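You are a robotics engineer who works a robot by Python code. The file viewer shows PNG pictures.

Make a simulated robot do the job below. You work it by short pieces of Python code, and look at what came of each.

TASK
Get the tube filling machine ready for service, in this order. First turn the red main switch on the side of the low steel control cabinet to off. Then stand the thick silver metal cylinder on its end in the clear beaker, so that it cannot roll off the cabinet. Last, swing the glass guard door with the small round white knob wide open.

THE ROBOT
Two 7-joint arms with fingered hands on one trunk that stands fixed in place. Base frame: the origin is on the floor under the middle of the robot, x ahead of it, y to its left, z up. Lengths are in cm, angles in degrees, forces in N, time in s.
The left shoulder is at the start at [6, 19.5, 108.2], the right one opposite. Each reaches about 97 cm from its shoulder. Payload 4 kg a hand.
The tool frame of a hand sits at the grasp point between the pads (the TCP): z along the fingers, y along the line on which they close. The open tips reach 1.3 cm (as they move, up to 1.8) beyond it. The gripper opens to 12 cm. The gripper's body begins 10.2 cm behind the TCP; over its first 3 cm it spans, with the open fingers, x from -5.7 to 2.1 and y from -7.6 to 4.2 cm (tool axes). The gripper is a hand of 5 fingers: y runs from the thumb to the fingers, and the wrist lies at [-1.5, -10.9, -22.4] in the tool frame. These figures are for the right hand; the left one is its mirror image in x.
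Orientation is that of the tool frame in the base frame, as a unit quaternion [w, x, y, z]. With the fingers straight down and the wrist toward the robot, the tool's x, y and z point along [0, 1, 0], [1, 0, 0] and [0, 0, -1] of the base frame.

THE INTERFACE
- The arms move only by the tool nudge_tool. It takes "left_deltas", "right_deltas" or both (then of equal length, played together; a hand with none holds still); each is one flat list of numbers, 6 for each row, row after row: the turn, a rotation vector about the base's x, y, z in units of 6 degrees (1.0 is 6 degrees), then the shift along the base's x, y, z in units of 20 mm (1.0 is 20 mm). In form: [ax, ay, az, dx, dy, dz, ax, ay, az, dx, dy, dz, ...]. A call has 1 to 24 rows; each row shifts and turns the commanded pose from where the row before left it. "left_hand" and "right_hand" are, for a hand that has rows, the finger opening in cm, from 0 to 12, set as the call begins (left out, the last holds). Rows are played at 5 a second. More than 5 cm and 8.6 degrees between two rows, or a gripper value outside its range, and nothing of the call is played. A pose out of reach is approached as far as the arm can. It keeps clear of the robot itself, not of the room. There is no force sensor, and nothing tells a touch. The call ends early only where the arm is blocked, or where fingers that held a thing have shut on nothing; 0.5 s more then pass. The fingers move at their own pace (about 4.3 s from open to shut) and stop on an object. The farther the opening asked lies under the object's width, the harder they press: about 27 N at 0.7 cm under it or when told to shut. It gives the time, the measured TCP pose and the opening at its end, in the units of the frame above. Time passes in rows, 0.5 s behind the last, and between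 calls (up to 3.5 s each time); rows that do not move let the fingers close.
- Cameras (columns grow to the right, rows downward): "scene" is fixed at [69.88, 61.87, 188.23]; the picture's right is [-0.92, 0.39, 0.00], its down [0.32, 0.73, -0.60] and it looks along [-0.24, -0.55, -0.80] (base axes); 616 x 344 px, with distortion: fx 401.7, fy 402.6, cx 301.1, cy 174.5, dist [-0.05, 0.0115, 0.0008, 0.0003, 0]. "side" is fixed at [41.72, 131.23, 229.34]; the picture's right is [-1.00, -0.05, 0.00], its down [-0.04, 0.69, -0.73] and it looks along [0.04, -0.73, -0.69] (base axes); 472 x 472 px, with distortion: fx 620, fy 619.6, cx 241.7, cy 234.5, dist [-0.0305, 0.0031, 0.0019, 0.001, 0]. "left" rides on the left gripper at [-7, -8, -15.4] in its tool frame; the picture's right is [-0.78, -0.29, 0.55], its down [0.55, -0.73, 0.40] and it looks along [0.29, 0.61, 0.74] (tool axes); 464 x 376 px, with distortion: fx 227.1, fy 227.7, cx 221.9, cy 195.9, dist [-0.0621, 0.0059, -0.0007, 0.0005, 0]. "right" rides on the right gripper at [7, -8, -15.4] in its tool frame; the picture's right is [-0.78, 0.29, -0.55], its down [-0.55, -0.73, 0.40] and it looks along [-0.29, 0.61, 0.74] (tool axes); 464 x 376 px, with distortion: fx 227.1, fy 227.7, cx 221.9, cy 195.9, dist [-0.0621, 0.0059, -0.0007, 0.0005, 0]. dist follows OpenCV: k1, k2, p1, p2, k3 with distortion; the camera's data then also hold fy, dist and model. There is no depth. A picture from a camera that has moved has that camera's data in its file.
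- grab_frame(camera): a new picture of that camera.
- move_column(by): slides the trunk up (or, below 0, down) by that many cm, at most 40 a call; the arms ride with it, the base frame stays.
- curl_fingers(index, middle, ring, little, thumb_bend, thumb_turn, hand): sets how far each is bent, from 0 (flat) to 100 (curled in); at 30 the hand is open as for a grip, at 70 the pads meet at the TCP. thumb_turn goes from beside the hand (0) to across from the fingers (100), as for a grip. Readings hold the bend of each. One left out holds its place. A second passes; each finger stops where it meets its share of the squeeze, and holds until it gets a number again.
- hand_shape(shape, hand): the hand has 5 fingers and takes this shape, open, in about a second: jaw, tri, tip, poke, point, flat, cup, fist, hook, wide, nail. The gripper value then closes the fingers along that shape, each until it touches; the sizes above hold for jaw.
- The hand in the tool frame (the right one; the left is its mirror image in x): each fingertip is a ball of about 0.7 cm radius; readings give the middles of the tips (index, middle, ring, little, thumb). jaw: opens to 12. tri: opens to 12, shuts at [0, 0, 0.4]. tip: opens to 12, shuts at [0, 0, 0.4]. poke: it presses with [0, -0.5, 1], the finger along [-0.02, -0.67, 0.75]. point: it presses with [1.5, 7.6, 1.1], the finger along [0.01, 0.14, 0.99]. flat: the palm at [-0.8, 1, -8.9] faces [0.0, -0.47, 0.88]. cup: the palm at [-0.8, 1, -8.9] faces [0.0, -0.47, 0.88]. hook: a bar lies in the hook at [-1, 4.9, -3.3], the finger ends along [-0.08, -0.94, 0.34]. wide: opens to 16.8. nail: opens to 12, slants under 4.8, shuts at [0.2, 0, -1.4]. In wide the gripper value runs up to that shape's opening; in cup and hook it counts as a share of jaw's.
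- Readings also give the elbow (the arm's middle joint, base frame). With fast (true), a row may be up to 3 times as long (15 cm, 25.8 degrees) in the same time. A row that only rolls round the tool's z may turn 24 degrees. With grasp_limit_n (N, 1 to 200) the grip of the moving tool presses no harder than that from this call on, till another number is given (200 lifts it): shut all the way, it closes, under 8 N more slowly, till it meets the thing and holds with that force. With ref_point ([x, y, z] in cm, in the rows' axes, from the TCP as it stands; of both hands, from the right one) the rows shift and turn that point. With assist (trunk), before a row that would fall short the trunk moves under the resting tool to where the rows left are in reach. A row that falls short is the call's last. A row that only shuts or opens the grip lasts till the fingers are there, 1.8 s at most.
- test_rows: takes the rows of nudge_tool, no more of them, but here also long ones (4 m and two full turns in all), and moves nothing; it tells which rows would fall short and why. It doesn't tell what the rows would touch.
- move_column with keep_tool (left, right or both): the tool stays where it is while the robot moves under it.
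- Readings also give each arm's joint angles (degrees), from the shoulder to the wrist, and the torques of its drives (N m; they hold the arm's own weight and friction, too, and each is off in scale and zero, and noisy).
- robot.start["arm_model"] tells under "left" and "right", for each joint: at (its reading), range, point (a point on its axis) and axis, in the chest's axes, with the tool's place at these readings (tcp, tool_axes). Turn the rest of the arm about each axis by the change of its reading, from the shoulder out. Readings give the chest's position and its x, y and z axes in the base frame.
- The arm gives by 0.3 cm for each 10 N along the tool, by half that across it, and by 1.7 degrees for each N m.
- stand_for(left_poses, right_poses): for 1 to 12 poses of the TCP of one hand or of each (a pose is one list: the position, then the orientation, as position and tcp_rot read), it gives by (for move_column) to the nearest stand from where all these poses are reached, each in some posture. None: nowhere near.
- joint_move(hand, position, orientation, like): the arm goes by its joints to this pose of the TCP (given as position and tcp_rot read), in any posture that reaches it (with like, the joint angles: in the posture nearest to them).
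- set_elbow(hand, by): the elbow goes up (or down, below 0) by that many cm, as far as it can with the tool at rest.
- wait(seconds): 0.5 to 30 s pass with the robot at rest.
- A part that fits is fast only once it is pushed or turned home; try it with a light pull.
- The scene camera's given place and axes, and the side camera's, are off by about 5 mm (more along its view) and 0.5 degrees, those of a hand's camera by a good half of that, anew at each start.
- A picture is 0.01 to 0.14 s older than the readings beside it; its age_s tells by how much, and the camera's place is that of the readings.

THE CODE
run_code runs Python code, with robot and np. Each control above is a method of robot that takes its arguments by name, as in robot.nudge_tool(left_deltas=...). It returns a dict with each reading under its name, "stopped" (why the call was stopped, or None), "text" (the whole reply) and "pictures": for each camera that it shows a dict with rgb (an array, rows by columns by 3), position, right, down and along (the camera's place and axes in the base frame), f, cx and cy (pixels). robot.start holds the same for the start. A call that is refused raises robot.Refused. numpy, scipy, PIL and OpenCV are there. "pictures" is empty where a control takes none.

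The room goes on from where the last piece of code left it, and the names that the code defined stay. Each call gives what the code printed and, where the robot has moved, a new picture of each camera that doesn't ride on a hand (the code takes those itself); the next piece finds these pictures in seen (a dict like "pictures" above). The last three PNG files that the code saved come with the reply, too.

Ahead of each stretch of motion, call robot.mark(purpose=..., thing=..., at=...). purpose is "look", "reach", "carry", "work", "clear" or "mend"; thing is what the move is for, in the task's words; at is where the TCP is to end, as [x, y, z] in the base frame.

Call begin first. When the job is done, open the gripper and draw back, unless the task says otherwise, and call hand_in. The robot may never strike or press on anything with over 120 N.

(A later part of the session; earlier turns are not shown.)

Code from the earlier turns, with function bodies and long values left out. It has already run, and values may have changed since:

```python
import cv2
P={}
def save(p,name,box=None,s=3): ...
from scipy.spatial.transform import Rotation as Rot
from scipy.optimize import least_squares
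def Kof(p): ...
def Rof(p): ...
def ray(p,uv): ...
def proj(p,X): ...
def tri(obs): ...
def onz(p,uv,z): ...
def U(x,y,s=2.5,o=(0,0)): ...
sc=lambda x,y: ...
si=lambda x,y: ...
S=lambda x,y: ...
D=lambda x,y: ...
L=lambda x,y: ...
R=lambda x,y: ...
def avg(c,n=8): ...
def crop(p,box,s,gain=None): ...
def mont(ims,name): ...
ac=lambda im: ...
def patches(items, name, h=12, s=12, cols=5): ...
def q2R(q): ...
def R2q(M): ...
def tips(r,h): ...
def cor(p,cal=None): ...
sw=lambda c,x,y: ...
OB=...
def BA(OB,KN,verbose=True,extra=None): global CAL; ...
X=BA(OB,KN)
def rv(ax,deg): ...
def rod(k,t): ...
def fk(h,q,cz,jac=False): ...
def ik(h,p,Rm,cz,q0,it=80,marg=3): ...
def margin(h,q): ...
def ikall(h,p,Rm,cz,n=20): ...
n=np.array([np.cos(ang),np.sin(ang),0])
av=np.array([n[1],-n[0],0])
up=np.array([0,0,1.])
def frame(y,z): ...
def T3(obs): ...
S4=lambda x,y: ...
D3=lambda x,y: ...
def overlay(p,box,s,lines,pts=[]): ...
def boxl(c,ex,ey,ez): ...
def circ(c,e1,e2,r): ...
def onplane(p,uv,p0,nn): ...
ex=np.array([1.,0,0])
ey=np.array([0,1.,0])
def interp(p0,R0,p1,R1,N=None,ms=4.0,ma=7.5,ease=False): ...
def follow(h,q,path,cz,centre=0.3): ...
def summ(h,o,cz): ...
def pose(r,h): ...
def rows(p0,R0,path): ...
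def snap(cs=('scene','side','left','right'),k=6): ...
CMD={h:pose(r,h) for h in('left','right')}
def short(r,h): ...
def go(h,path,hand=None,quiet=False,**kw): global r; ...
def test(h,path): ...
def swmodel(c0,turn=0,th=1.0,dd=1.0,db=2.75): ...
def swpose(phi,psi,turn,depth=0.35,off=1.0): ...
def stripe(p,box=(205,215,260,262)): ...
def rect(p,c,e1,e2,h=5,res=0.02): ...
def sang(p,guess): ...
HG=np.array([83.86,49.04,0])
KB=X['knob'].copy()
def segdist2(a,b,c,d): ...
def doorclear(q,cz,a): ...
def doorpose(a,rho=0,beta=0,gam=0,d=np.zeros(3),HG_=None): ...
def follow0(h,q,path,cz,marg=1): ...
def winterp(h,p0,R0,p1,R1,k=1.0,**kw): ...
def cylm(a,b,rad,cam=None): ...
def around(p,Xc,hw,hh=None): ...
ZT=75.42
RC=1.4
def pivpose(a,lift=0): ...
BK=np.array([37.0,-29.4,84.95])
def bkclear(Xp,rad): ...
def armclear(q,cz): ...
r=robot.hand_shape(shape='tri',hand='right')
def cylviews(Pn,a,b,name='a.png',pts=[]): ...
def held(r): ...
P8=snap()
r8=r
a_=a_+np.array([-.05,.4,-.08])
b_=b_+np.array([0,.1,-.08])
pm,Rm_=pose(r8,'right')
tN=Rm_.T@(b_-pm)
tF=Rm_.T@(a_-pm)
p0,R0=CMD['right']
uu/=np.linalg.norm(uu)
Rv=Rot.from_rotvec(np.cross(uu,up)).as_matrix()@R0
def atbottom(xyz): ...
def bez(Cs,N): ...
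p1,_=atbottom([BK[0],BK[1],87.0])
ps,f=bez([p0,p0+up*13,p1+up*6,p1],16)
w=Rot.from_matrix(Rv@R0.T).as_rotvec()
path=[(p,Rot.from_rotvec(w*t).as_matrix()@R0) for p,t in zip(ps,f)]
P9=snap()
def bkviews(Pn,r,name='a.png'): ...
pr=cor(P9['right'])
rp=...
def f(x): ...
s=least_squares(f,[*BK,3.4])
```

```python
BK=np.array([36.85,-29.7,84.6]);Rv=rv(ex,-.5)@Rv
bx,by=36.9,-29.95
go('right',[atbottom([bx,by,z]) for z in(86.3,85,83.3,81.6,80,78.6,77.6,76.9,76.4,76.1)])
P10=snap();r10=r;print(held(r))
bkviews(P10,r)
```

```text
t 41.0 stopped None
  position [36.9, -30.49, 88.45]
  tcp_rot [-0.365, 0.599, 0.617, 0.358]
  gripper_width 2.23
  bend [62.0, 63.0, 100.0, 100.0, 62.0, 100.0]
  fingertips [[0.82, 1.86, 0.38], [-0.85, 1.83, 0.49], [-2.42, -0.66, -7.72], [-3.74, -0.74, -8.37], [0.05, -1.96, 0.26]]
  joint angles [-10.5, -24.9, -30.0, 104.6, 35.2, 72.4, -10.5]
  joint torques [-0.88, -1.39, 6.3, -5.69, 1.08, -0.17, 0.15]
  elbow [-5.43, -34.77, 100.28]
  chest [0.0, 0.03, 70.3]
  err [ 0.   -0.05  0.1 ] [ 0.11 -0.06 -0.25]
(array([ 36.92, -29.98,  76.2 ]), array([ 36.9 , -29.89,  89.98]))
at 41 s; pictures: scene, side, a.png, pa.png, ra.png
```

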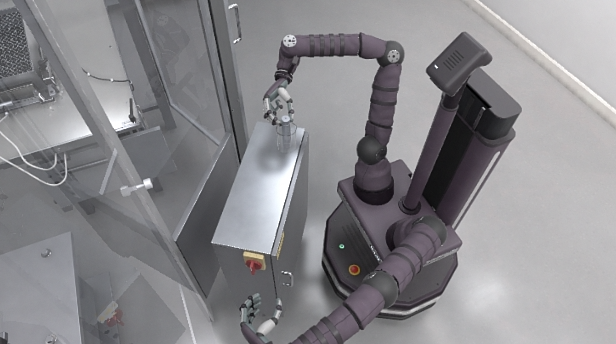

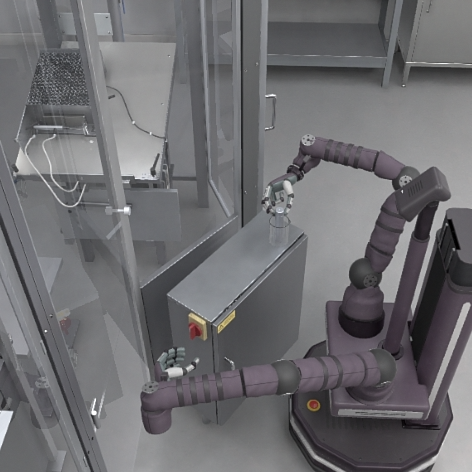

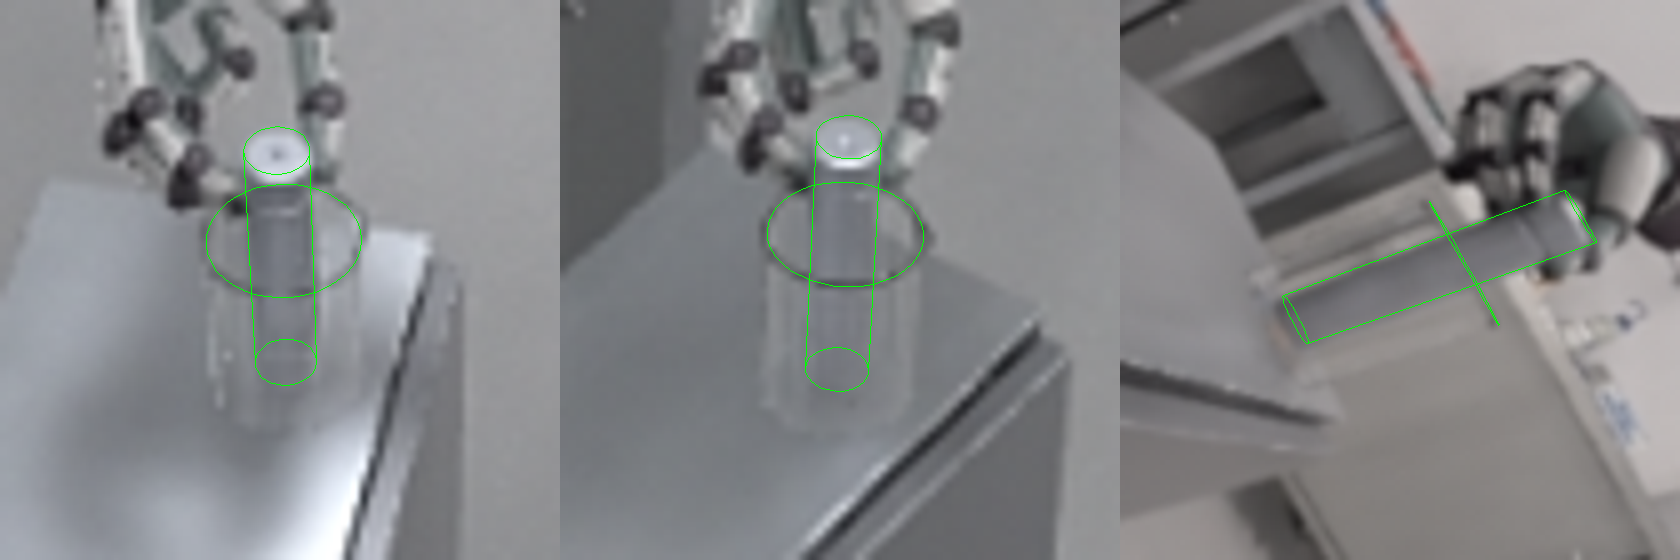

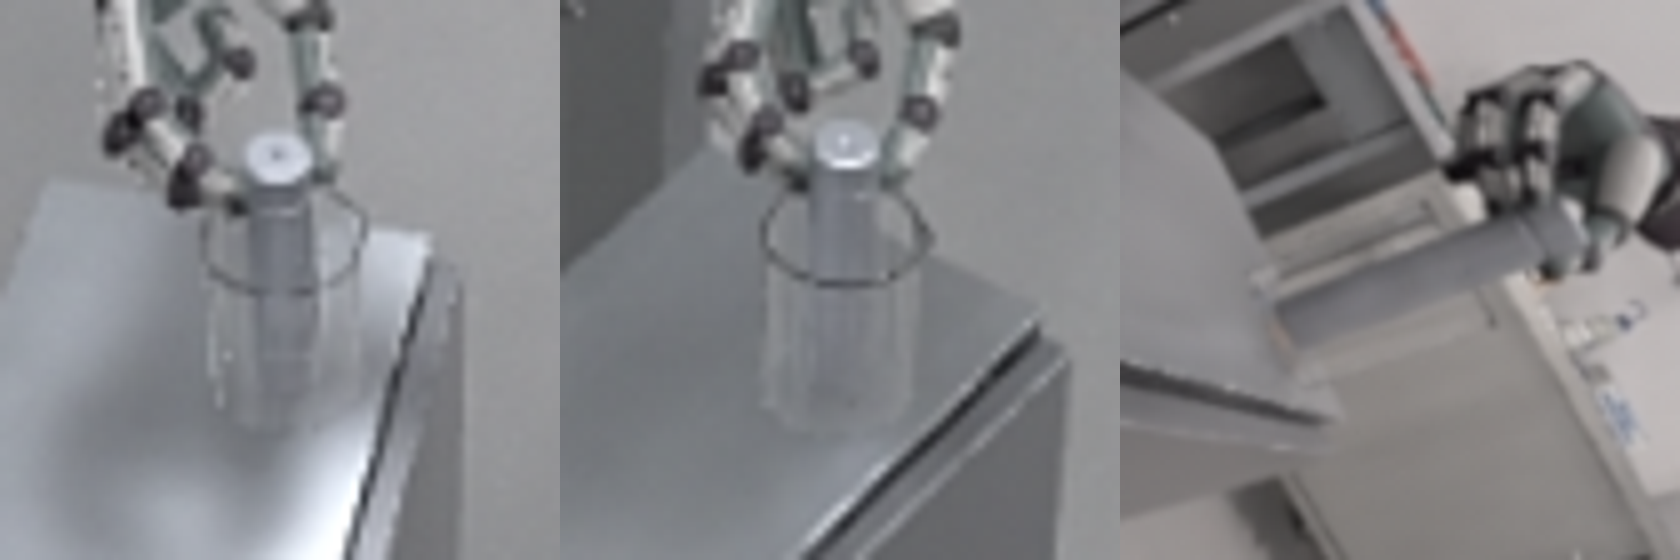

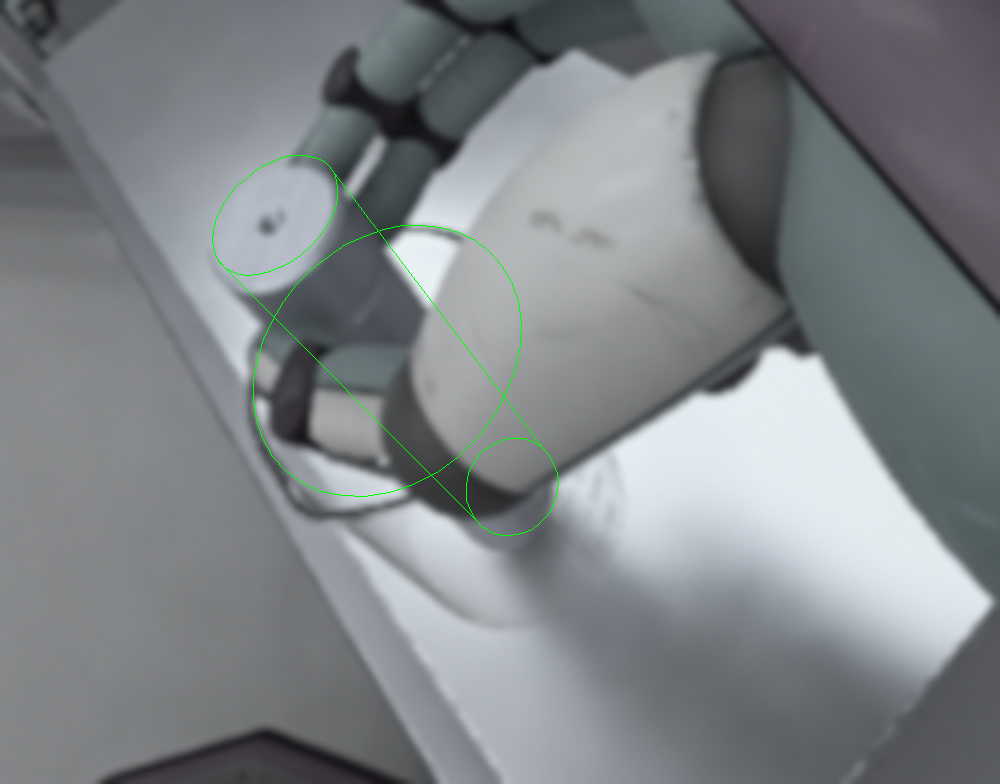

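```python
def shift(pa_,pb_,box):
    A=cv2.cvtColor(pa_['rgb'],cv2.COLOR_RGB2GRAY).astype(np.float32);B=cv2.cvtColor(pb_['rgb'],cv2.COLOR_RGB2GRAY).astype(np.float32)
    W=np.array([[1,0,box[0]],[0,1,box[1]]],np.float32)
    cc,W=cv2.findTransformECC(A[box[1]:box[3],box[0]:box[2]].copy(),B,W,cv2.MOTION_TRANSLATION,(3,100,1e-6),None,1)
    return W[:,2]-np.array(box[:2])
bxx=(186,221,214,252)
print(shift(P9['right'],P10['right'],bxx))
for zs in[(75.9,75.7,75.55),(75.35,),(75.15,)]:
    go('right',[atbottom([bx,by,z]) for z in zs],quiet=True)
    Pq=snap(('right',));d=shift(P10['right'],Pq['right'],bxx)
    print(zs[-1],held(r)[0],d,r['right_joint torques'],r['right_fingertips'])
    if np.linalg.norm(d)>0.25:break
P11=snap();bkviews(P11,r)
```

```text
[-0.13 -0.22]
75.55 [ 37.01 -29.91  75.81] [-0.95 -1.22] [-0.39, 0.79, 5.35, -4.31, -0.05, -0.2, -0.05] [[0.94, 1.9, 0.5], [-0.85, 1.83, 0.49], [-2.42, -0.59, -7.8], [-3.84, -0.72, -8.42], [0.11, -1.92, 0.29]]
at 42 s; pictures: scene, side, a.png, pa.png, ra.png
```

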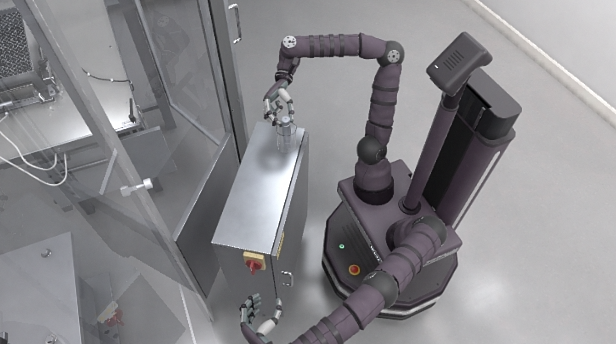

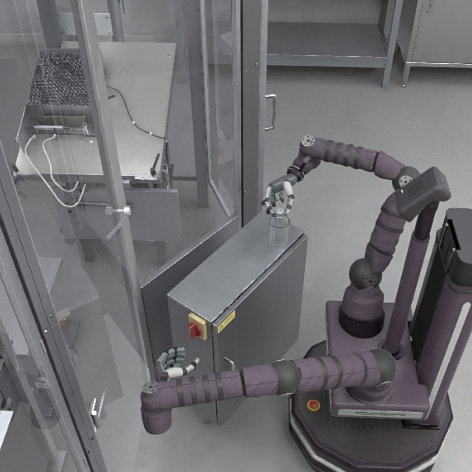

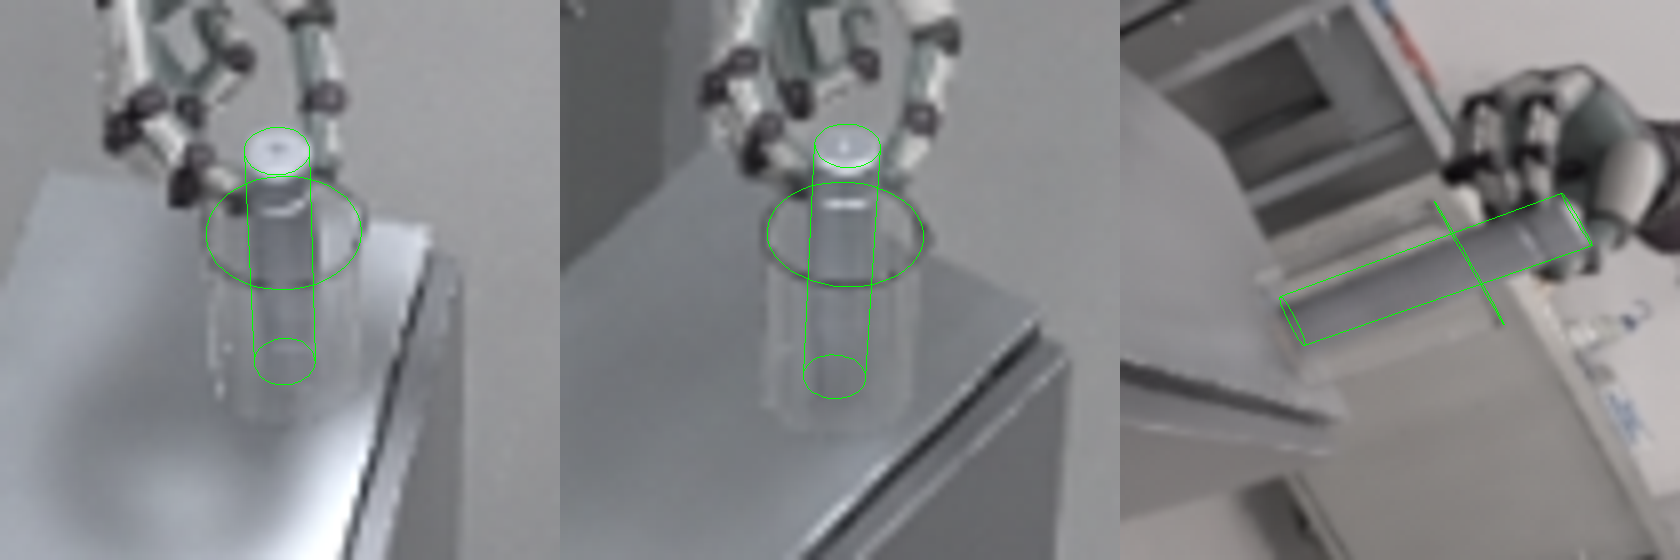

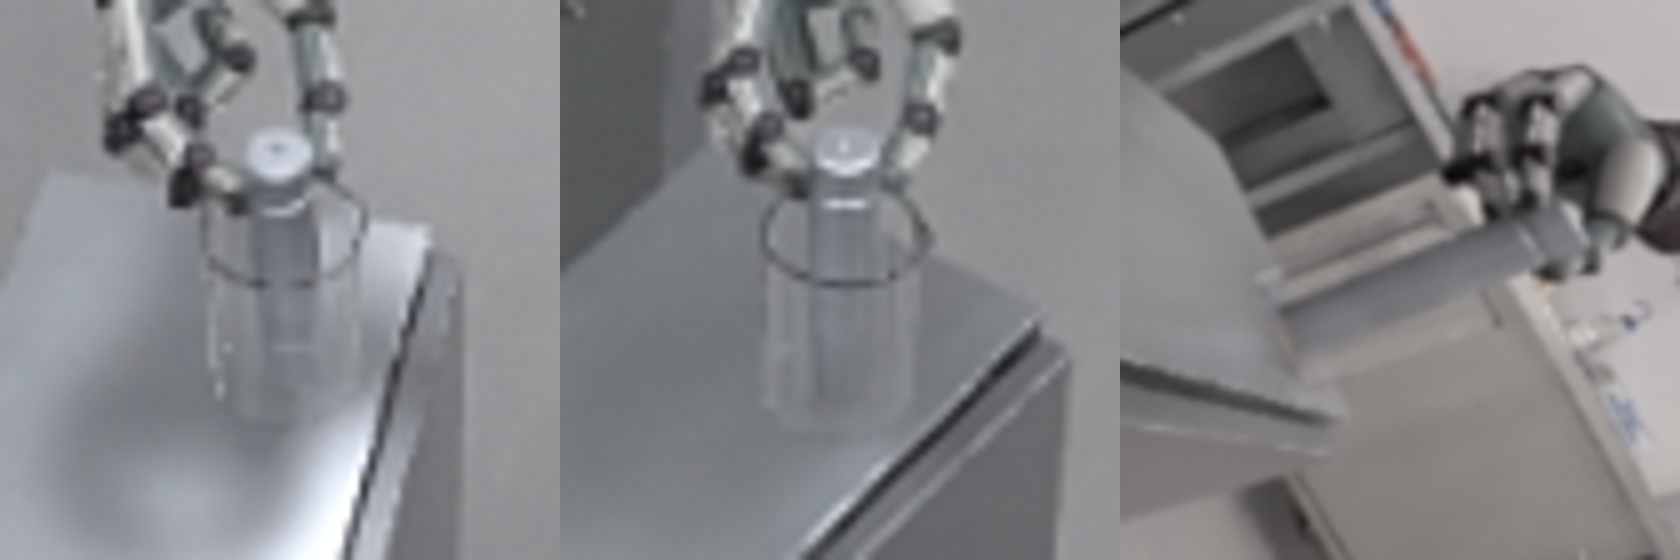

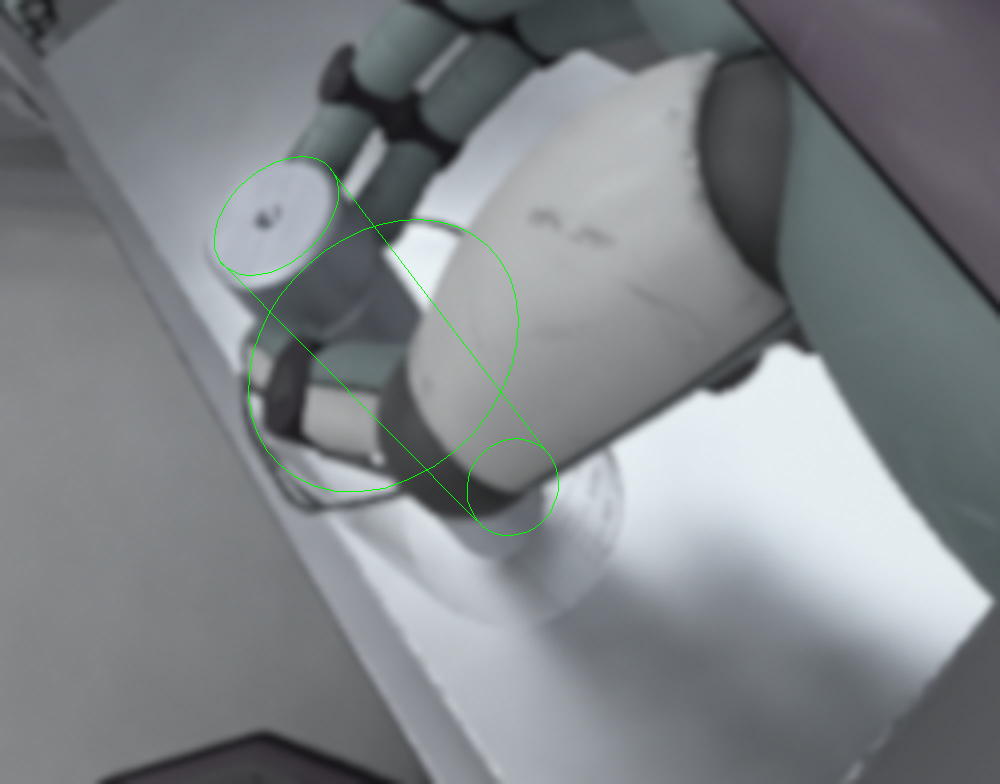

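```python
p0,R0=CMD['right']
pe=p0+np.array([-2,-9,11.])
robot.mark(purpose='clear',thing='thick silver metal cylinder',at=pe.round(1).tolist())
ps,f=bez([p0+.15*up,p0+np.array([0,-1.5,6.]),pe],7)
path=[(p0+.15*up,R0)]*6+[(p,R0) for p in ps]
go('right',path,hand=6.5)
P12=snap()
m=np.array([BK[0],BK[1],83])
mont([crop(P12[c],around(P12[c],m,hw),s) for c,hw,s in[('scene',35,8),('side',35,8),('left',56,5)]],'a.png')
save(P12['right'],'b.png',s=2.5)
```

```text
t 45.3 stopped None
  position [34.81, -39.36, 98.82]
  tcp_rot [-0.364, 0.599, 0.617, 0.357]
  gripper_width 6.51
  bend [48.0, 48.0, 95.0, 96.0, 48.0, 100.0]
  fingertips [[0.92, 4.05, 0.47], [-0.88, 3.98, 0.52], [-2.38, -1.02, -6.61], [-3.75, -1.08, -7.3], [0.03, -4.11, 0.39]]
  joint angles [-15.3, -17.2, -41.3, 75.3, 37.4, 94.1, -3.0]
  joint torques [-1.52, 1.24, 5.22, -5.16, 0.82, -0.18, 0.0]
  elbow [-0.84, -35.47, 101.14]
  chest [-0.01, 0.02, 70.3]
  err [-0.09  0.08  0.02] [-0.03 -0.06 -0.25]
at 45 s; pictures: scene, side, a.png, b.png
```

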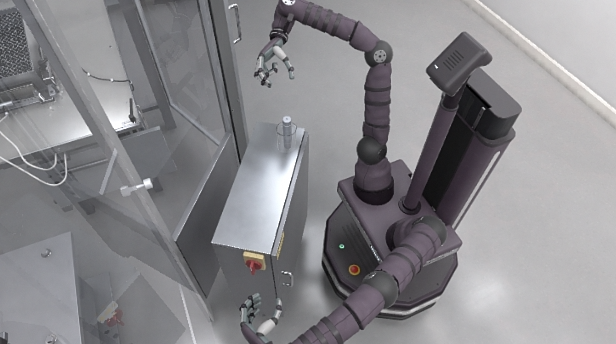

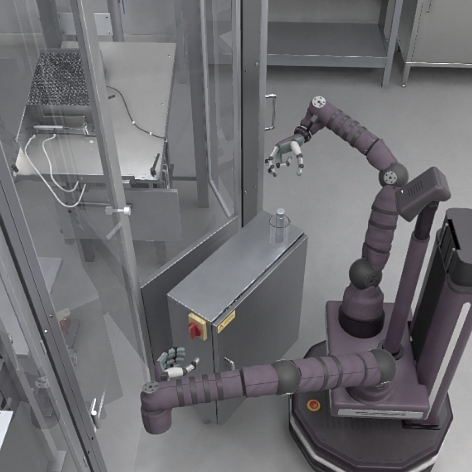

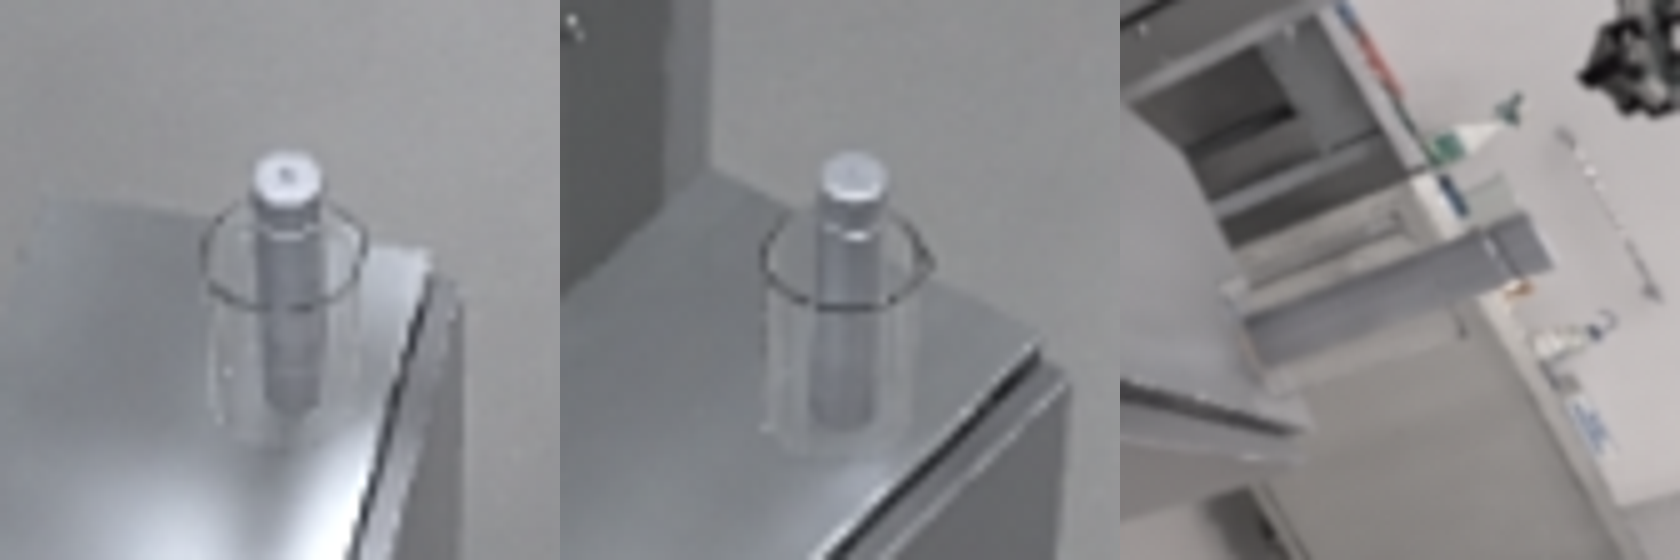

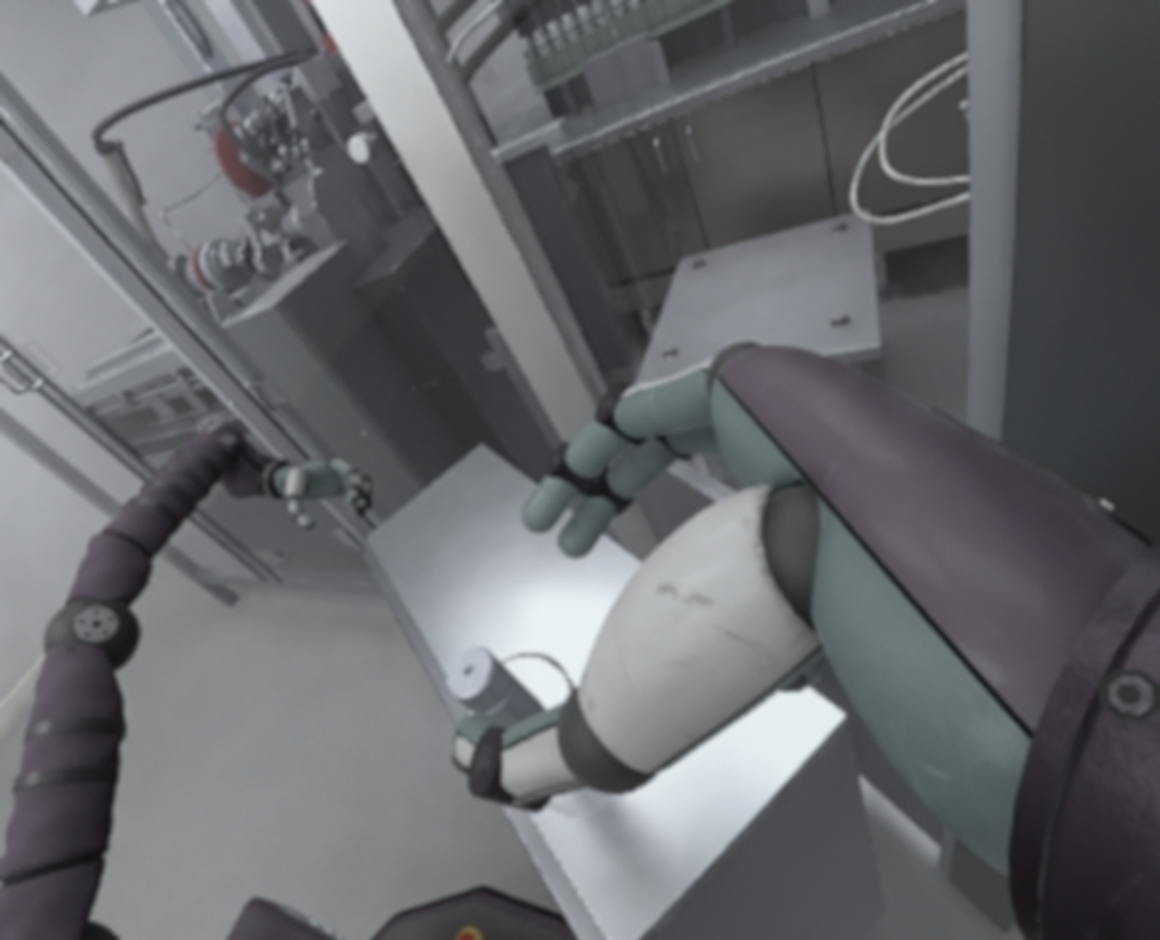

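```python
h3=X['hinge']
it=[(p,proj(cor(p),h3)[0],l) for p,l in[(P['side'],'side'),(P['left'],'left0'),(P8['right'],'r8'),(P9['right'],'r9'),(P12['right'],'r12')]]
ph=patches(it,'a.png',h=14,s=10)
def knobm(p,a=0,K=None,rad=1.35,hl=.9):
    Q=rv(up,-a);c=HG+Q@((KB if K is None else K)-HG);d=Q@ex
    return cylm(c-hl*d+[0,.001,0],c+hl*d,rad,p)
def cylm(a,b,rad,cam=None):
    u=(b-a)/np.linalg.norm(b-a);e1=np.cross(u,[.5,0.3,.8]);e1/=np.linalg.norm(e1);e2=np.cross(u,e1)
    Ls=[circ(a,e1,e2,rad),circ(b,e1,e2,rad)]
    if cam is not None:
        s=np.cross(u,a-cor(cam)['position']);s*=rad/np.linalg.norm(s);Ls+=[[a+s,b+s],[a-s,b-s]]
    return Ls
mont([overlay(p,around(p,KB,16),10,knobm(p)) for p in[P['scene'],P['side'],P['left'],P['right'],P12['right']]],'b.png')
ql=np.array(r['left_joint angles'])
for rho,beta in[(80,15),(80,8),(70,8),(60,5),(90,12)]:
    p0,R0=CMD['left']
    pre=doorpose(0,rho,beta,0,np.array([-7,0,0]))
    pth=winterp('left',p0,R0,*pre)+[doorpose(0,rho,beta,0,np.array([-x,0,0])) for x in(4,2,0)]
    o=follow0('left',ql,pth,70.2);print(rho,beta,len(o),len(pth))
    if rho==80 and beta==15:
        for (q,_),(p,_) in zip(o,pth):print(q.round(0),p,fk('left',q,70.2)[2][[3,5]].round(0).tolist())
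    test('left',winterp('left',p0,R0,*pre,N=10)+[doorpose(a,rho,beta) for a in range(0,111,10)])
```

```text
80 15 23 23
[15. 50.  7. 43. 45. 93. -8.] [65.18 18.14 74.05] [[34.0, 33.0, 87.0], [68.0, 42.0, 81.0]]
[ 12.  46.   6.  49.  45.  83. -12.] [66.97 15.56 73.82] [[33.0, 32.0, 89.0], [68.0, 39.0, 82.0]]
[  9.  43.   5.  55.  45.  73. -15.] [68.83 13.26 73.83] [[32.0, 31.0, 91.0], [67.0, 36.0, 83.0]]
[  6.  40.   4.  59.  46.  63. -18.] [70.72 11.22 74.1 ] [[32.0, 30.0, 92.0], [66.0, 34.0, 84.0]]
[  3.  38.   3.  63.  46.  54. -21.] [72.59  9.44 74.63] [[31.0, 29.0, 94.0], [65.0, 31.0, 85.0]]
[  0.  36.   3.  66.  47.  44. -23.] [74.4   7.9  75.45] [[30.0, 28.0, 95.0], [64.0, 28.0, 86.0]]
[ -3.  35.   2.  69.  47.  35. -25.] [76.11  6.57 76.54] [[29.0, 27.0, 96.0], [64.0, 25.0, 87.0]]
[ -7.  33.   2.  71.  47.  26. -26.] [77.67  5.45 77.91] [[28.0, 26.0, 97.0], [63.0, 23.0, 88.0]]
[-10.  32.   1.  73.  46.  17. -27.] [79.04  4.49 79.56] [[28.0, 25.0, 98.0], [62.0, 20.0, 89.0]]
[-15.  32.  -2.  74.  45.   8. -27.] [80.19  3.68 81.47] [[27.0, 24.0, 98.0], [61.0, 17.0, 90.0]]
[-21.  32.  -6.  75.  44.  -0. -27.] [81.09  2.98 83.63] [[26.0, 22.0, 99.0], [60.0, 14.0, 91.0]]
[-30.  32. -14.  75.  45.  -7. -27.] [81.7   2.35 86.02] [[25.0, 20.0, 100.0], [59.0, 12.0, 92.0]]
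[-38.  34. -22.  74.  50. -13. -29.] [82.01  1.76 88.61] [[25.0, 17.0, 100.0], [59.0, 9.0, 93.0]]
[-44.  35. -28.  73.  54. -19. -34.] [82.    1.18 91.39] [[24.0, 15.0, 101.0], [58.0, 6.0, 94.0]]
[-48.  36. -30.  71.  58. -26. -39.] [81.65  0.57 94.33] [[23.0, 13.0, 101.0], [57.0, 3.0, 95.0]]
[-51.  38. -32.  70.  59. -33. -43.] [80.95 -0.11 97.38] [[23.0, 12.0, 101.0], [56.0, 1.0, 96.0]]
[-55.  39. -33.  67.  60. -40. -47.] [ 79.91  -0.88 100.52] [[22.0, 10.0, 100.0], [55.0, -2.0, 97.0]]
[-57.  41. -34.  65.  61. -46. -51.] [ 78.52  -1.79 103.72] [[22.0, 9.0, 100.0], [54.0, -5.0, 98.0]]
[-60.  43. -36.  62.  61. -52. -55.] [ 76.8   -2.85 106.93] [[21.0, 7.0, 100.0], [54.0, -8.0, 99.0]]
[-62.  46. -37.  58.  61. -58. -59.] [ 74.76  -4.1  110.13] [[21.0, 5.0, 99.0], [53.0, -10.0, 100.0]]
[-57.  50. -35.  49.  63. -55. -62.] [ 77.76  -4.1  110.13] [[24.0, 5.0, 97.0], [56.0, -10.0, 100.0]]
[-53.  53. -34.  42.  64. -53. -64.] [ 79.76  -4.1  110.13] [[26.0, 4.0, 96.0], [58.0, -10.0, 100.0]]
[-49.  57. -32.  34.  66. -50. -68.] [ 81.76  -4.1  110.13] [[28.0, 4.0, 93.0], [60.0, -10.0, 100.0]]
left hand would fall short: row 21, 22 (row 21: the arm is stretched; short by 2.5 cm and 3.0 degrees; no clear posture reaches the last pose from here; with assist the robot looks for a place from which the rows are in reach)
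left fingertips at the last pose, as now bent (base frame): [[34.5, 68.6, 113.4], [36.2, 68.4, 113.1], [37.9, 68.8, 112.9], [39.5, 70.1, 113.0], [34.1, 69.0, 106.9]]
80 8 23 23
left hand would fall short: row 21, 22 (row 21: the arm is stretched; short by 3.0 cm and 3.0 degrees; no clear posture reaches the last pose from here; with assist the robot looks for a place from which the rows are in reach)
left fingertips at the last pose, as now bent (base frame): [[34.5, 68.7, 113.4], [36.2, 68.3, 113.1], [37.9, 68.5, 112.9], [39.6, 69.6, 112.9], [34.1, 69.0, 106.9]]
70 8 22 22
left hand would fall short: row 21, 22 (row 21: the arm is stretched; short by 2.9 cm and 3.0 degrees; no clear posture reaches the last pose from here; with assist the robot looks for a place from which the rows are in reach)
left fingertips at the last pose, as now bent (base frame): [[35.1, 68.5, 113.4], [36.6, 68.2, 112.8], [38.3, 68.3, 112.3], [40.0, 69.5, 112.1], [33.6, 69.2, 107.1]]
60 5 22 22
left hand would fall short: row 21, 22 (row 21: the arm is stretched; short by 3.1 cm and 3.0 degrees; no clear posture reaches the last pose from here; with assist the robot looks for a place from which the rows are in reach)
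left fingertips at the last pose, as now bent (base frame): [[35.6, 68.3, 113.2], [37.0, 68.0, 112.4], [38.7, 68.1, 111.6], [40.3, 69.2, 111.2], [33.1, 69.4, 107.3]]
90 12 23 23
left hand would fall short: row 21, 22 (row 21: the arm is stretched; short by 2.3 cm and 3.0 degrees; no clear posture reaches the last pose from here; with assist the robot looks for a place from which the rows are in reach)
left fingertips at the last pose, as now bent (base frame): [[34.0, 68.8, 113.3], [35.7, 68.6, 113.3], [37.4, 68.8, 113.4], [39.0, 70.1, 113.6], [34.6, 68.8, 106.8]]
at 45 s; pictures: scene, side, a.png, b.png
```

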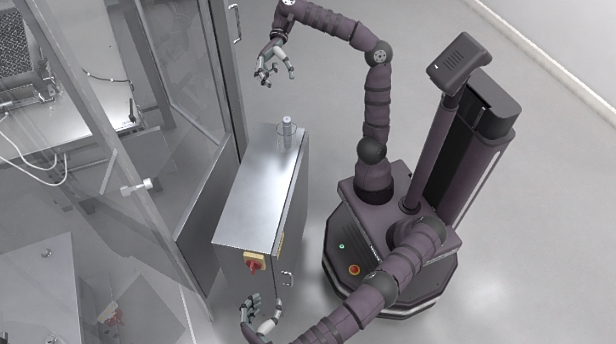

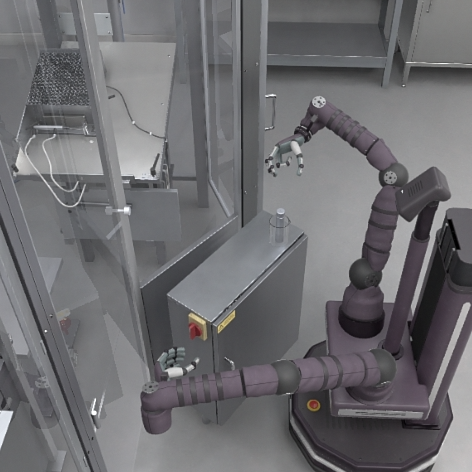

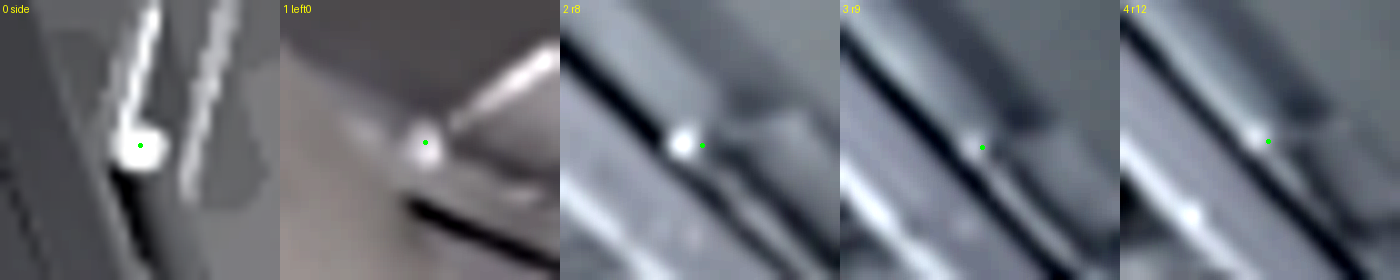

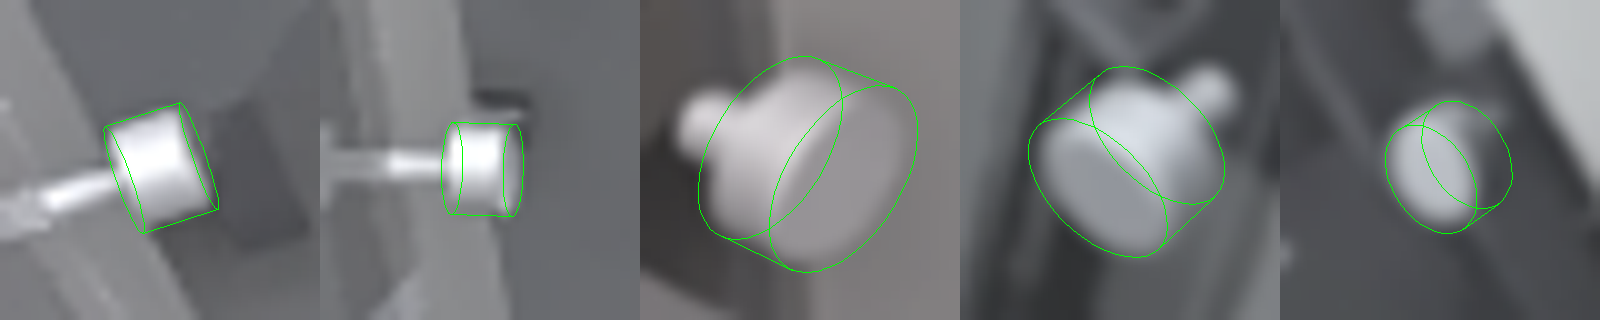

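```python
print(T3([ph(0,141,149),ph(1,426,147),ph(2,683,144),ph(3,973,146),ph(4,1256,137)]))
RHO,BETA=85,8
pre=doorpose(0,RHO,BETA,0,np.array([-5.5,0,0]))
def cabclear(p):
    s=n@p;t=av@p
    return np.linalg.norm([max(s-44.5,-13.5-s,0),max(t-61.7,40.5-t,0),max(p[2]-75.5,0)])
p0,R0=CMD['left'];w=Rot.from_matrix(pre[1]@R0.T).as_rotvec();print(np.degrees(np.linalg.norm(w)))
N=23;wt=np.r_[.4,.8,np.ones(N-4),.8,.4];f=np.cumsum(wt)/wt.sum()
Cs=[p0,p0+np.array([1,-6,14.]),pre[0]+np.array([-8,3,-2.]),pre[0]]
from math import comb
path=[(sum(comb(3,i)*(1-t)**(3-i)*t**i*Cs[i] for i in range(4)),Rot.from_rotvec(w*t).as_matrix()@R0) for t in f]
o=follow0('left',ql,path,70.2);print(len(o))
HP=np.array([[0,7,1],[0,-7,1],[5,3,-4],[-7,-8,-15.4],[0,8,-5]])
for (q,_),(p,Rm) in zip(o,path):
    H=p+HP@Rm.T;pts=fk('left',q,70.2)[2]
    print(q.round(0),p,pts[5],round(H[:,0].max()),round(min(cabclear(x) for x in H)),round(cabclear(pts[5])))
test('left',path);apath=path
```

```text
(array([83.62, 49.17, 88.36]), [array([ 0.6, -0.5]), array([-0.9,  0.1]), array([ 0.5, -0. ]), array([-0., -0.]), array([0.2, 0.2])])
144.5274475922398
12
[ 17.  51.   9.  38.  45. 101.  -5.] [63.56 20.65 75.29] [68.48 44.38 81.07] 73 8 33
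[16. 46.  7. 44. 45. 95. -8.] [63.69 19.9  76.9 ] [66.82 43.67 83.69] 73 8 32
[ 14.  39.   6.  52.  46.  87. -11.] [63.9  18.86 78.97] [64.68 42.49 86.83] 73 8 32
[ 12.  33.   5.  58.  46.  80. -13.] [64.14 17.71 81.08] [62.52 41.   89.8 ] 73 8 31
[ 10.  28.   5.  63.  46.  72. -15.] [64.42 16.48 83.22] [60.37 39.21 92.57] 73 9 31
[  7.  23.   4.  68.  45.  65. -16.] [64.74 15.18 85.37] [58.26 37.16 95.13] 73 9 31
[  3.  19.   4.  72.  44.  57. -17.] [65.1  13.81 87.52] [56.22 34.87 97.45] 73 10 31
[ -0.  15.   4.  76.  41.  48. -17.] [65.5  12.41 89.65] [54.3  32.36 99.52] 73 12 31
[ -5.  12.   4.  80.  38.  39. -15.] [65.94 10.97 91.76] [ 52.52  29.66 101.32] 73 13 31
[ -9.   9.   3.  83.  32.  30. -12.] [66.43  9.52 93.82] [ 50.91  26.81 102.84] 73 15 31
[-16.   8.   2.  87.  22.  21.  -4.] [66.96  8.07 95.83] [ 49.52  23.83 104.08] 73 16 32
[-28.   7.  -6.  92.   1.  10.  15.] [67.54  6.63 97.76] [ 48.36  20.77 105.03] 74 18 32
every row is in reach
left fingertips at the last pose, as now bent (base frame): [[76.8, -4.3, 113.4], [76.6, -2.6, 113.2], [75.8, -1.0, 113.2], [74.2, 0.2, 113.3], [76.6, -4.3, 106.8]]
at 45 s; pictures: scene, side
```

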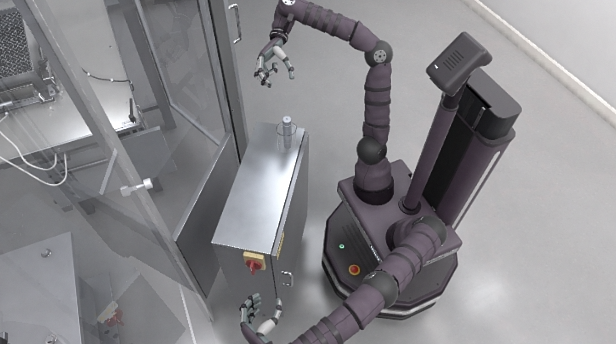

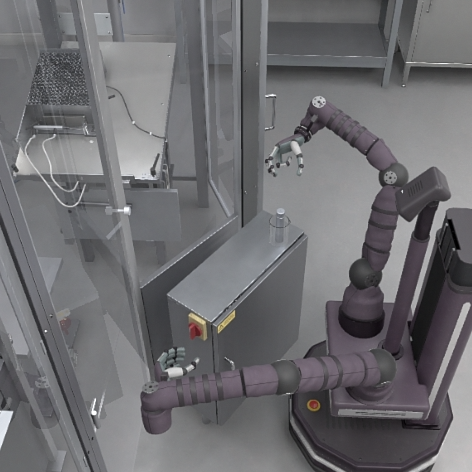

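```python
HG=np.array([83.75,49.1,0])
pre=doorpose(0,RHO,BETA,0,np.array([-5.5,0,0]))
qa,_=ik('left',*CMD['left'],70.2,ql);qb,ok=ik('left',*pre,70.2,np.array([-45,42,-17,60,45,-55,-60.]));print(qb,ok)
for bump in[(0,0),(-6,8),(-10,12)]:
    path=[];qs=[]
    for t in f:
        q=qa+(qb-qa)*t;b=np.sin(np.pi*t**.8);q[1]+=bump[0]*b;q[3]+=bump[1]*b
        T_,RT,_=fk('left',q,70.2);u_,_,vt=np.linalg.svd(RT);path.append((T_,u_@vt));qs.append(q)
    path[-1]=pre
    o=follow0('left',ql,path,70.2);print(bump,len(o),o[-1][0].round(0))
    print(max((p+HP@Rm.T)[:,0].max() for p,Rm in path),min(min(cabclear(x) for x in p+HP@Rm.T) for p,Rm in path))
    rr=np.array(rows(*CMD['left'],path)).reshape(-1,6);print(np.linalg.norm(rr[:,:3],axis=1).max()*6,np.linalg.norm(rr[:,3:],axis=1).max()*2)
for (q,_),(p,Rm) in zip(o,path):print(q.round(0),p)
```

```text
[-50.64  38.86 -16.83  64.43  40.23 -57.6  -56.37] True
(0, 0) 23 [-55.  40. -25.  64.  44. -56. -54.]
92.25756952950925 0.2275195884970143
7.076022914066912 3.8393226853704285
(-6, 8) 23 [-55.  41. -26.  64.  44. -55. -54.]
90.21286339637282 0.5441632512491396
7.19595452498138 3.514571525349854
(-10, 12) 23 [-56.  41. -26.  64.  44. -55. -53.]
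89.01220256947869 1.9776265065152447
7.181931838022413 3.345272509916046
[ 16.  53.   9.  36.  45. 101.  -4.] [64.08 19.74 75.05]
[14. 50.  8. 39. 45. 95. -6.] [65.45 17.34 75.76]
[11. 48.  7. 43. 44. 87. -8.] [67.18 14.57 76.47]
[  8.  46.   6.  46.  44.  79. -11.] [68.91 12.06 77.11]
[  4.  44.   5.  49.  43.  72. -13.] [70.63  9.81 77.73]
[  2.  42.   4.  51.  43.  64. -15.] [72.34  7.81 78.4 ]
[ -1.  41.   4.  54.  42.  56. -18.] [74.03  6.06 79.16]
[ -4.  39.   3.  56.  42.  49. -20.] [75.68  4.53 80.05]
[ -7.  38.   2.  58.  41.  41. -22.] [77.28  3.2  81.09]
[-10.  38.   1.  59.  40.  33. -25.] [78.8   2.05 82.31]
[-13.  37.   0.  61.  39.  26. -27.] [80.19  1.06 83.73]
[-16.  36.  -1.  62.  38.  18. -28.] [81.43  0.22 85.35]
[-20.  36.  -2.  63.  37.  10. -30.] [82.47 -0.52 87.19]
[-24.  36.  -5.  64.  36.   3. -31.] [83.27 -1.15 89.23]
[-29.  36.  -9.  64.  36.  -4. -32.] [83.79 -1.7  91.46]
[-34.  37. -14.  64.  37. -11. -33.] [83.98 -2.19 93.86]
[-39.  38. -18.  64.  39. -18. -36.] [83.81 -2.62 96.4 ]
[-43.  39. -21.  64.  41. -24. -40.] [83.25 -3.   99.03]
[-46.  39. -23.  64.  43. -32. -44.] [ 82.28  -3.34 101.73]
[-49.  40. -24.  64.  43. -39. -47.] [ 80.87  -3.62 104.43]
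[-52.  40. -25.  64.  44. -46. -50.] [ 79.02  -3.86 107.08]
[-54.  41. -26.  64.  44. -52. -52.] [ 77.23  -4.   109.12]
[-56.  41. -26.  64.  44. -55. -53.] [ 76.24  -4.06 110.11]
at 45 s; pictures: none, as the robot has not moved
```

```python
jpath=path
for k,lift in[(.45,3),(.6,2),(.75,0)]:
    path=[]
    for (pj,Rj),(pb_,Rb),t in zip(jpath,apath,f):
        p=pj*(1-k)+pb_*k+up*lift*np.sin(np.pi*t**.6);p[0]=min(p[0],pb_[0]+3.5*np.sin(np.pi*t));path.append((p,Rj))
    fine=[];prev=CMD['left']
    for x in path:fine+=interp(*prev,*x,N=3);prev=x
    o=follow0('left',ql,fine,70.2);print(k,len(o),o[-1][0].round(0))
    print(max((p+HP@Rm.T)[:,0].max() for p,Rm in path),min(min(cabclear(x) for x in p+HP@Rm.T) for p,Rm in path))
    rr=np.array(rows(*CMD['left'],path)).reshape(-1,6);print(np.linalg.norm(rr[:,:3],axis=1).max()*6,np.linalg.norm(rr[:,3:],axis=1).max()*2)
    if k==.6:
        bpath=path
        for (q,_),(p,Rm) in zip(o[2::3],path):print(q.round(0),p)
    test('left',path[1::2]+[path[-1]]+[doorpose(a,RHO,BETA) for a in list(range(0,91,10))+[95,98]])
```

```text
0.45 69 [-73.  67. -86.  60.  81. -31. -36.]
77.84514122579301 6.694120143415291
7.181931838022413 2.835256946592319
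left hand would fall short: row 24 (row 24: the arm is stretched; short by 1.3 cm and 1.0 degrees; the last pose is in reach with the trunk moved by 5.0 cm; with assist the robot looks for a place from which the rows are in reach)
left fingertips at the last pose, as now bent (base frame): [[31.1, 58.0, 113.4], [32.8, 58.0, 113.2], [34.5, 58.5, 113.2], [35.9, 60.0, 113.3], [31.1, 58.1, 106.8]]
0.6 69 [-73.  73. -96.  60.  91. -25. -35.]
77.84514122579301 7.026731641187794
7.181931838022413 2.6691649700983264
[ 16.  52.   9.  36.  45. 101.  -3.] [63.76 20.29 75.76]
[15. 48.  8. 40. 45. 96. -5.] [64.31 18.88 77.51]
[12. 43.  7. 45. 45. 90. -8.] [65.01 17.14 79.41]
[ 10.  39.   6.  50.  44.  83. -10.] [65.72 15.45 81.18]
[  7.  35.   5.  54.  44.  76. -12.] [66.44 13.81 82.87]
[  4.  31.   5.  59.  43.  68. -14.] [67.16 12.23 84.53]
[  1.  27.   4.  63.  42.  61. -16.] [67.86 10.71 86.17]
[ -3.  24.   3.  66.  40.  53. -17.] [68.55  9.26 87.81]
[ -6.  21.   3.  70.  38.  45. -18.] [69.21  7.86 89.45]
[-10.  19.   2.  73.  35.  36. -18.] [69.84  6.53 91.11]
[-15.  17.   1.  76.  31.  28. -17.] [70.45  5.27 92.79]
[-21.  16.  -2.  79.  25.  19. -14.] [71.03  4.06 94.49]
[-31.  15. -10.  83.  17.  10.  -7.] [71.58  2.92 96.21]
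[-49.  17. -27.  85.  10.   2.   0.] [72.1   1.84 97.93]
[-64.  22. -45.  86.  13.  -4.   1.] [72.6   0.83 99.65]
[-73.  28. -57.  85.  18.  -9.   0.] [ 73.09  -0.11 101.35]
[-78.  36. -65.  83.  24. -14.  -0.] [ 73.56  -0.98 103.01]
[-80.  44. -72.  81.  31. -17.  -1.] [ 74.03  -1.78 104.61]
[-80.  53. -80.  77.  40. -18.  -2.] [ 74.52  -2.49 106.13]
[-79.  64. -88.  73.  54. -18.  -5.] [ 75.02  -3.1  107.54]
[-76.  72. -98.  67.  75. -16. -17.] [ 75.55  -3.61 108.81]
[-74.  73. -97.  63.  87. -21. -30.] [ 76.    -3.93 109.71]
[-73.  73. -96.  60.  91. -25. -35.] [ 76.24  -4.06 110.11]
left hand would fall short: row 24 (row 24: the arm is stretched; short by 1.4 cm and 2.0 degrees; the last pose is in reach with the trunk moved by 5.0 cm; with assist the robot looks for a place from which the rows are in reach)
left fingertips at the last pose, as now bent (base frame): [[31.1, 58.0, 113.4], [32.8, 58.0, 113.2], [34.5, 58.5, 113.2], [35.9, 60.0, 113.3], [31.1, 58.1, 106.8]]
0.75 69 [ -73.   75. -100.   60.   94.  -23.  -35.]
77.84514122579301 6.768066241352568
7.181931838022413 2.4307326117037227
left hand would fall short: row 24 (row 24: the arm is stretched; short by 1.5 cm and 2.0 degrees; the last pose is in reach with the trunk moved by 5.0 cm; with assist the robot looks for a place from which the rows are in reach)
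left fingertips at the last pose, as now bent (base frame): [[31.1, 58.0, 113.4], [32.8, 58.0, 113.2], [34.5, 58.5, 113.2], [35.9, 60.0, 113.3], [31.1, 58.1, 106.8]]
at 45 s; pictures: scene, side
```

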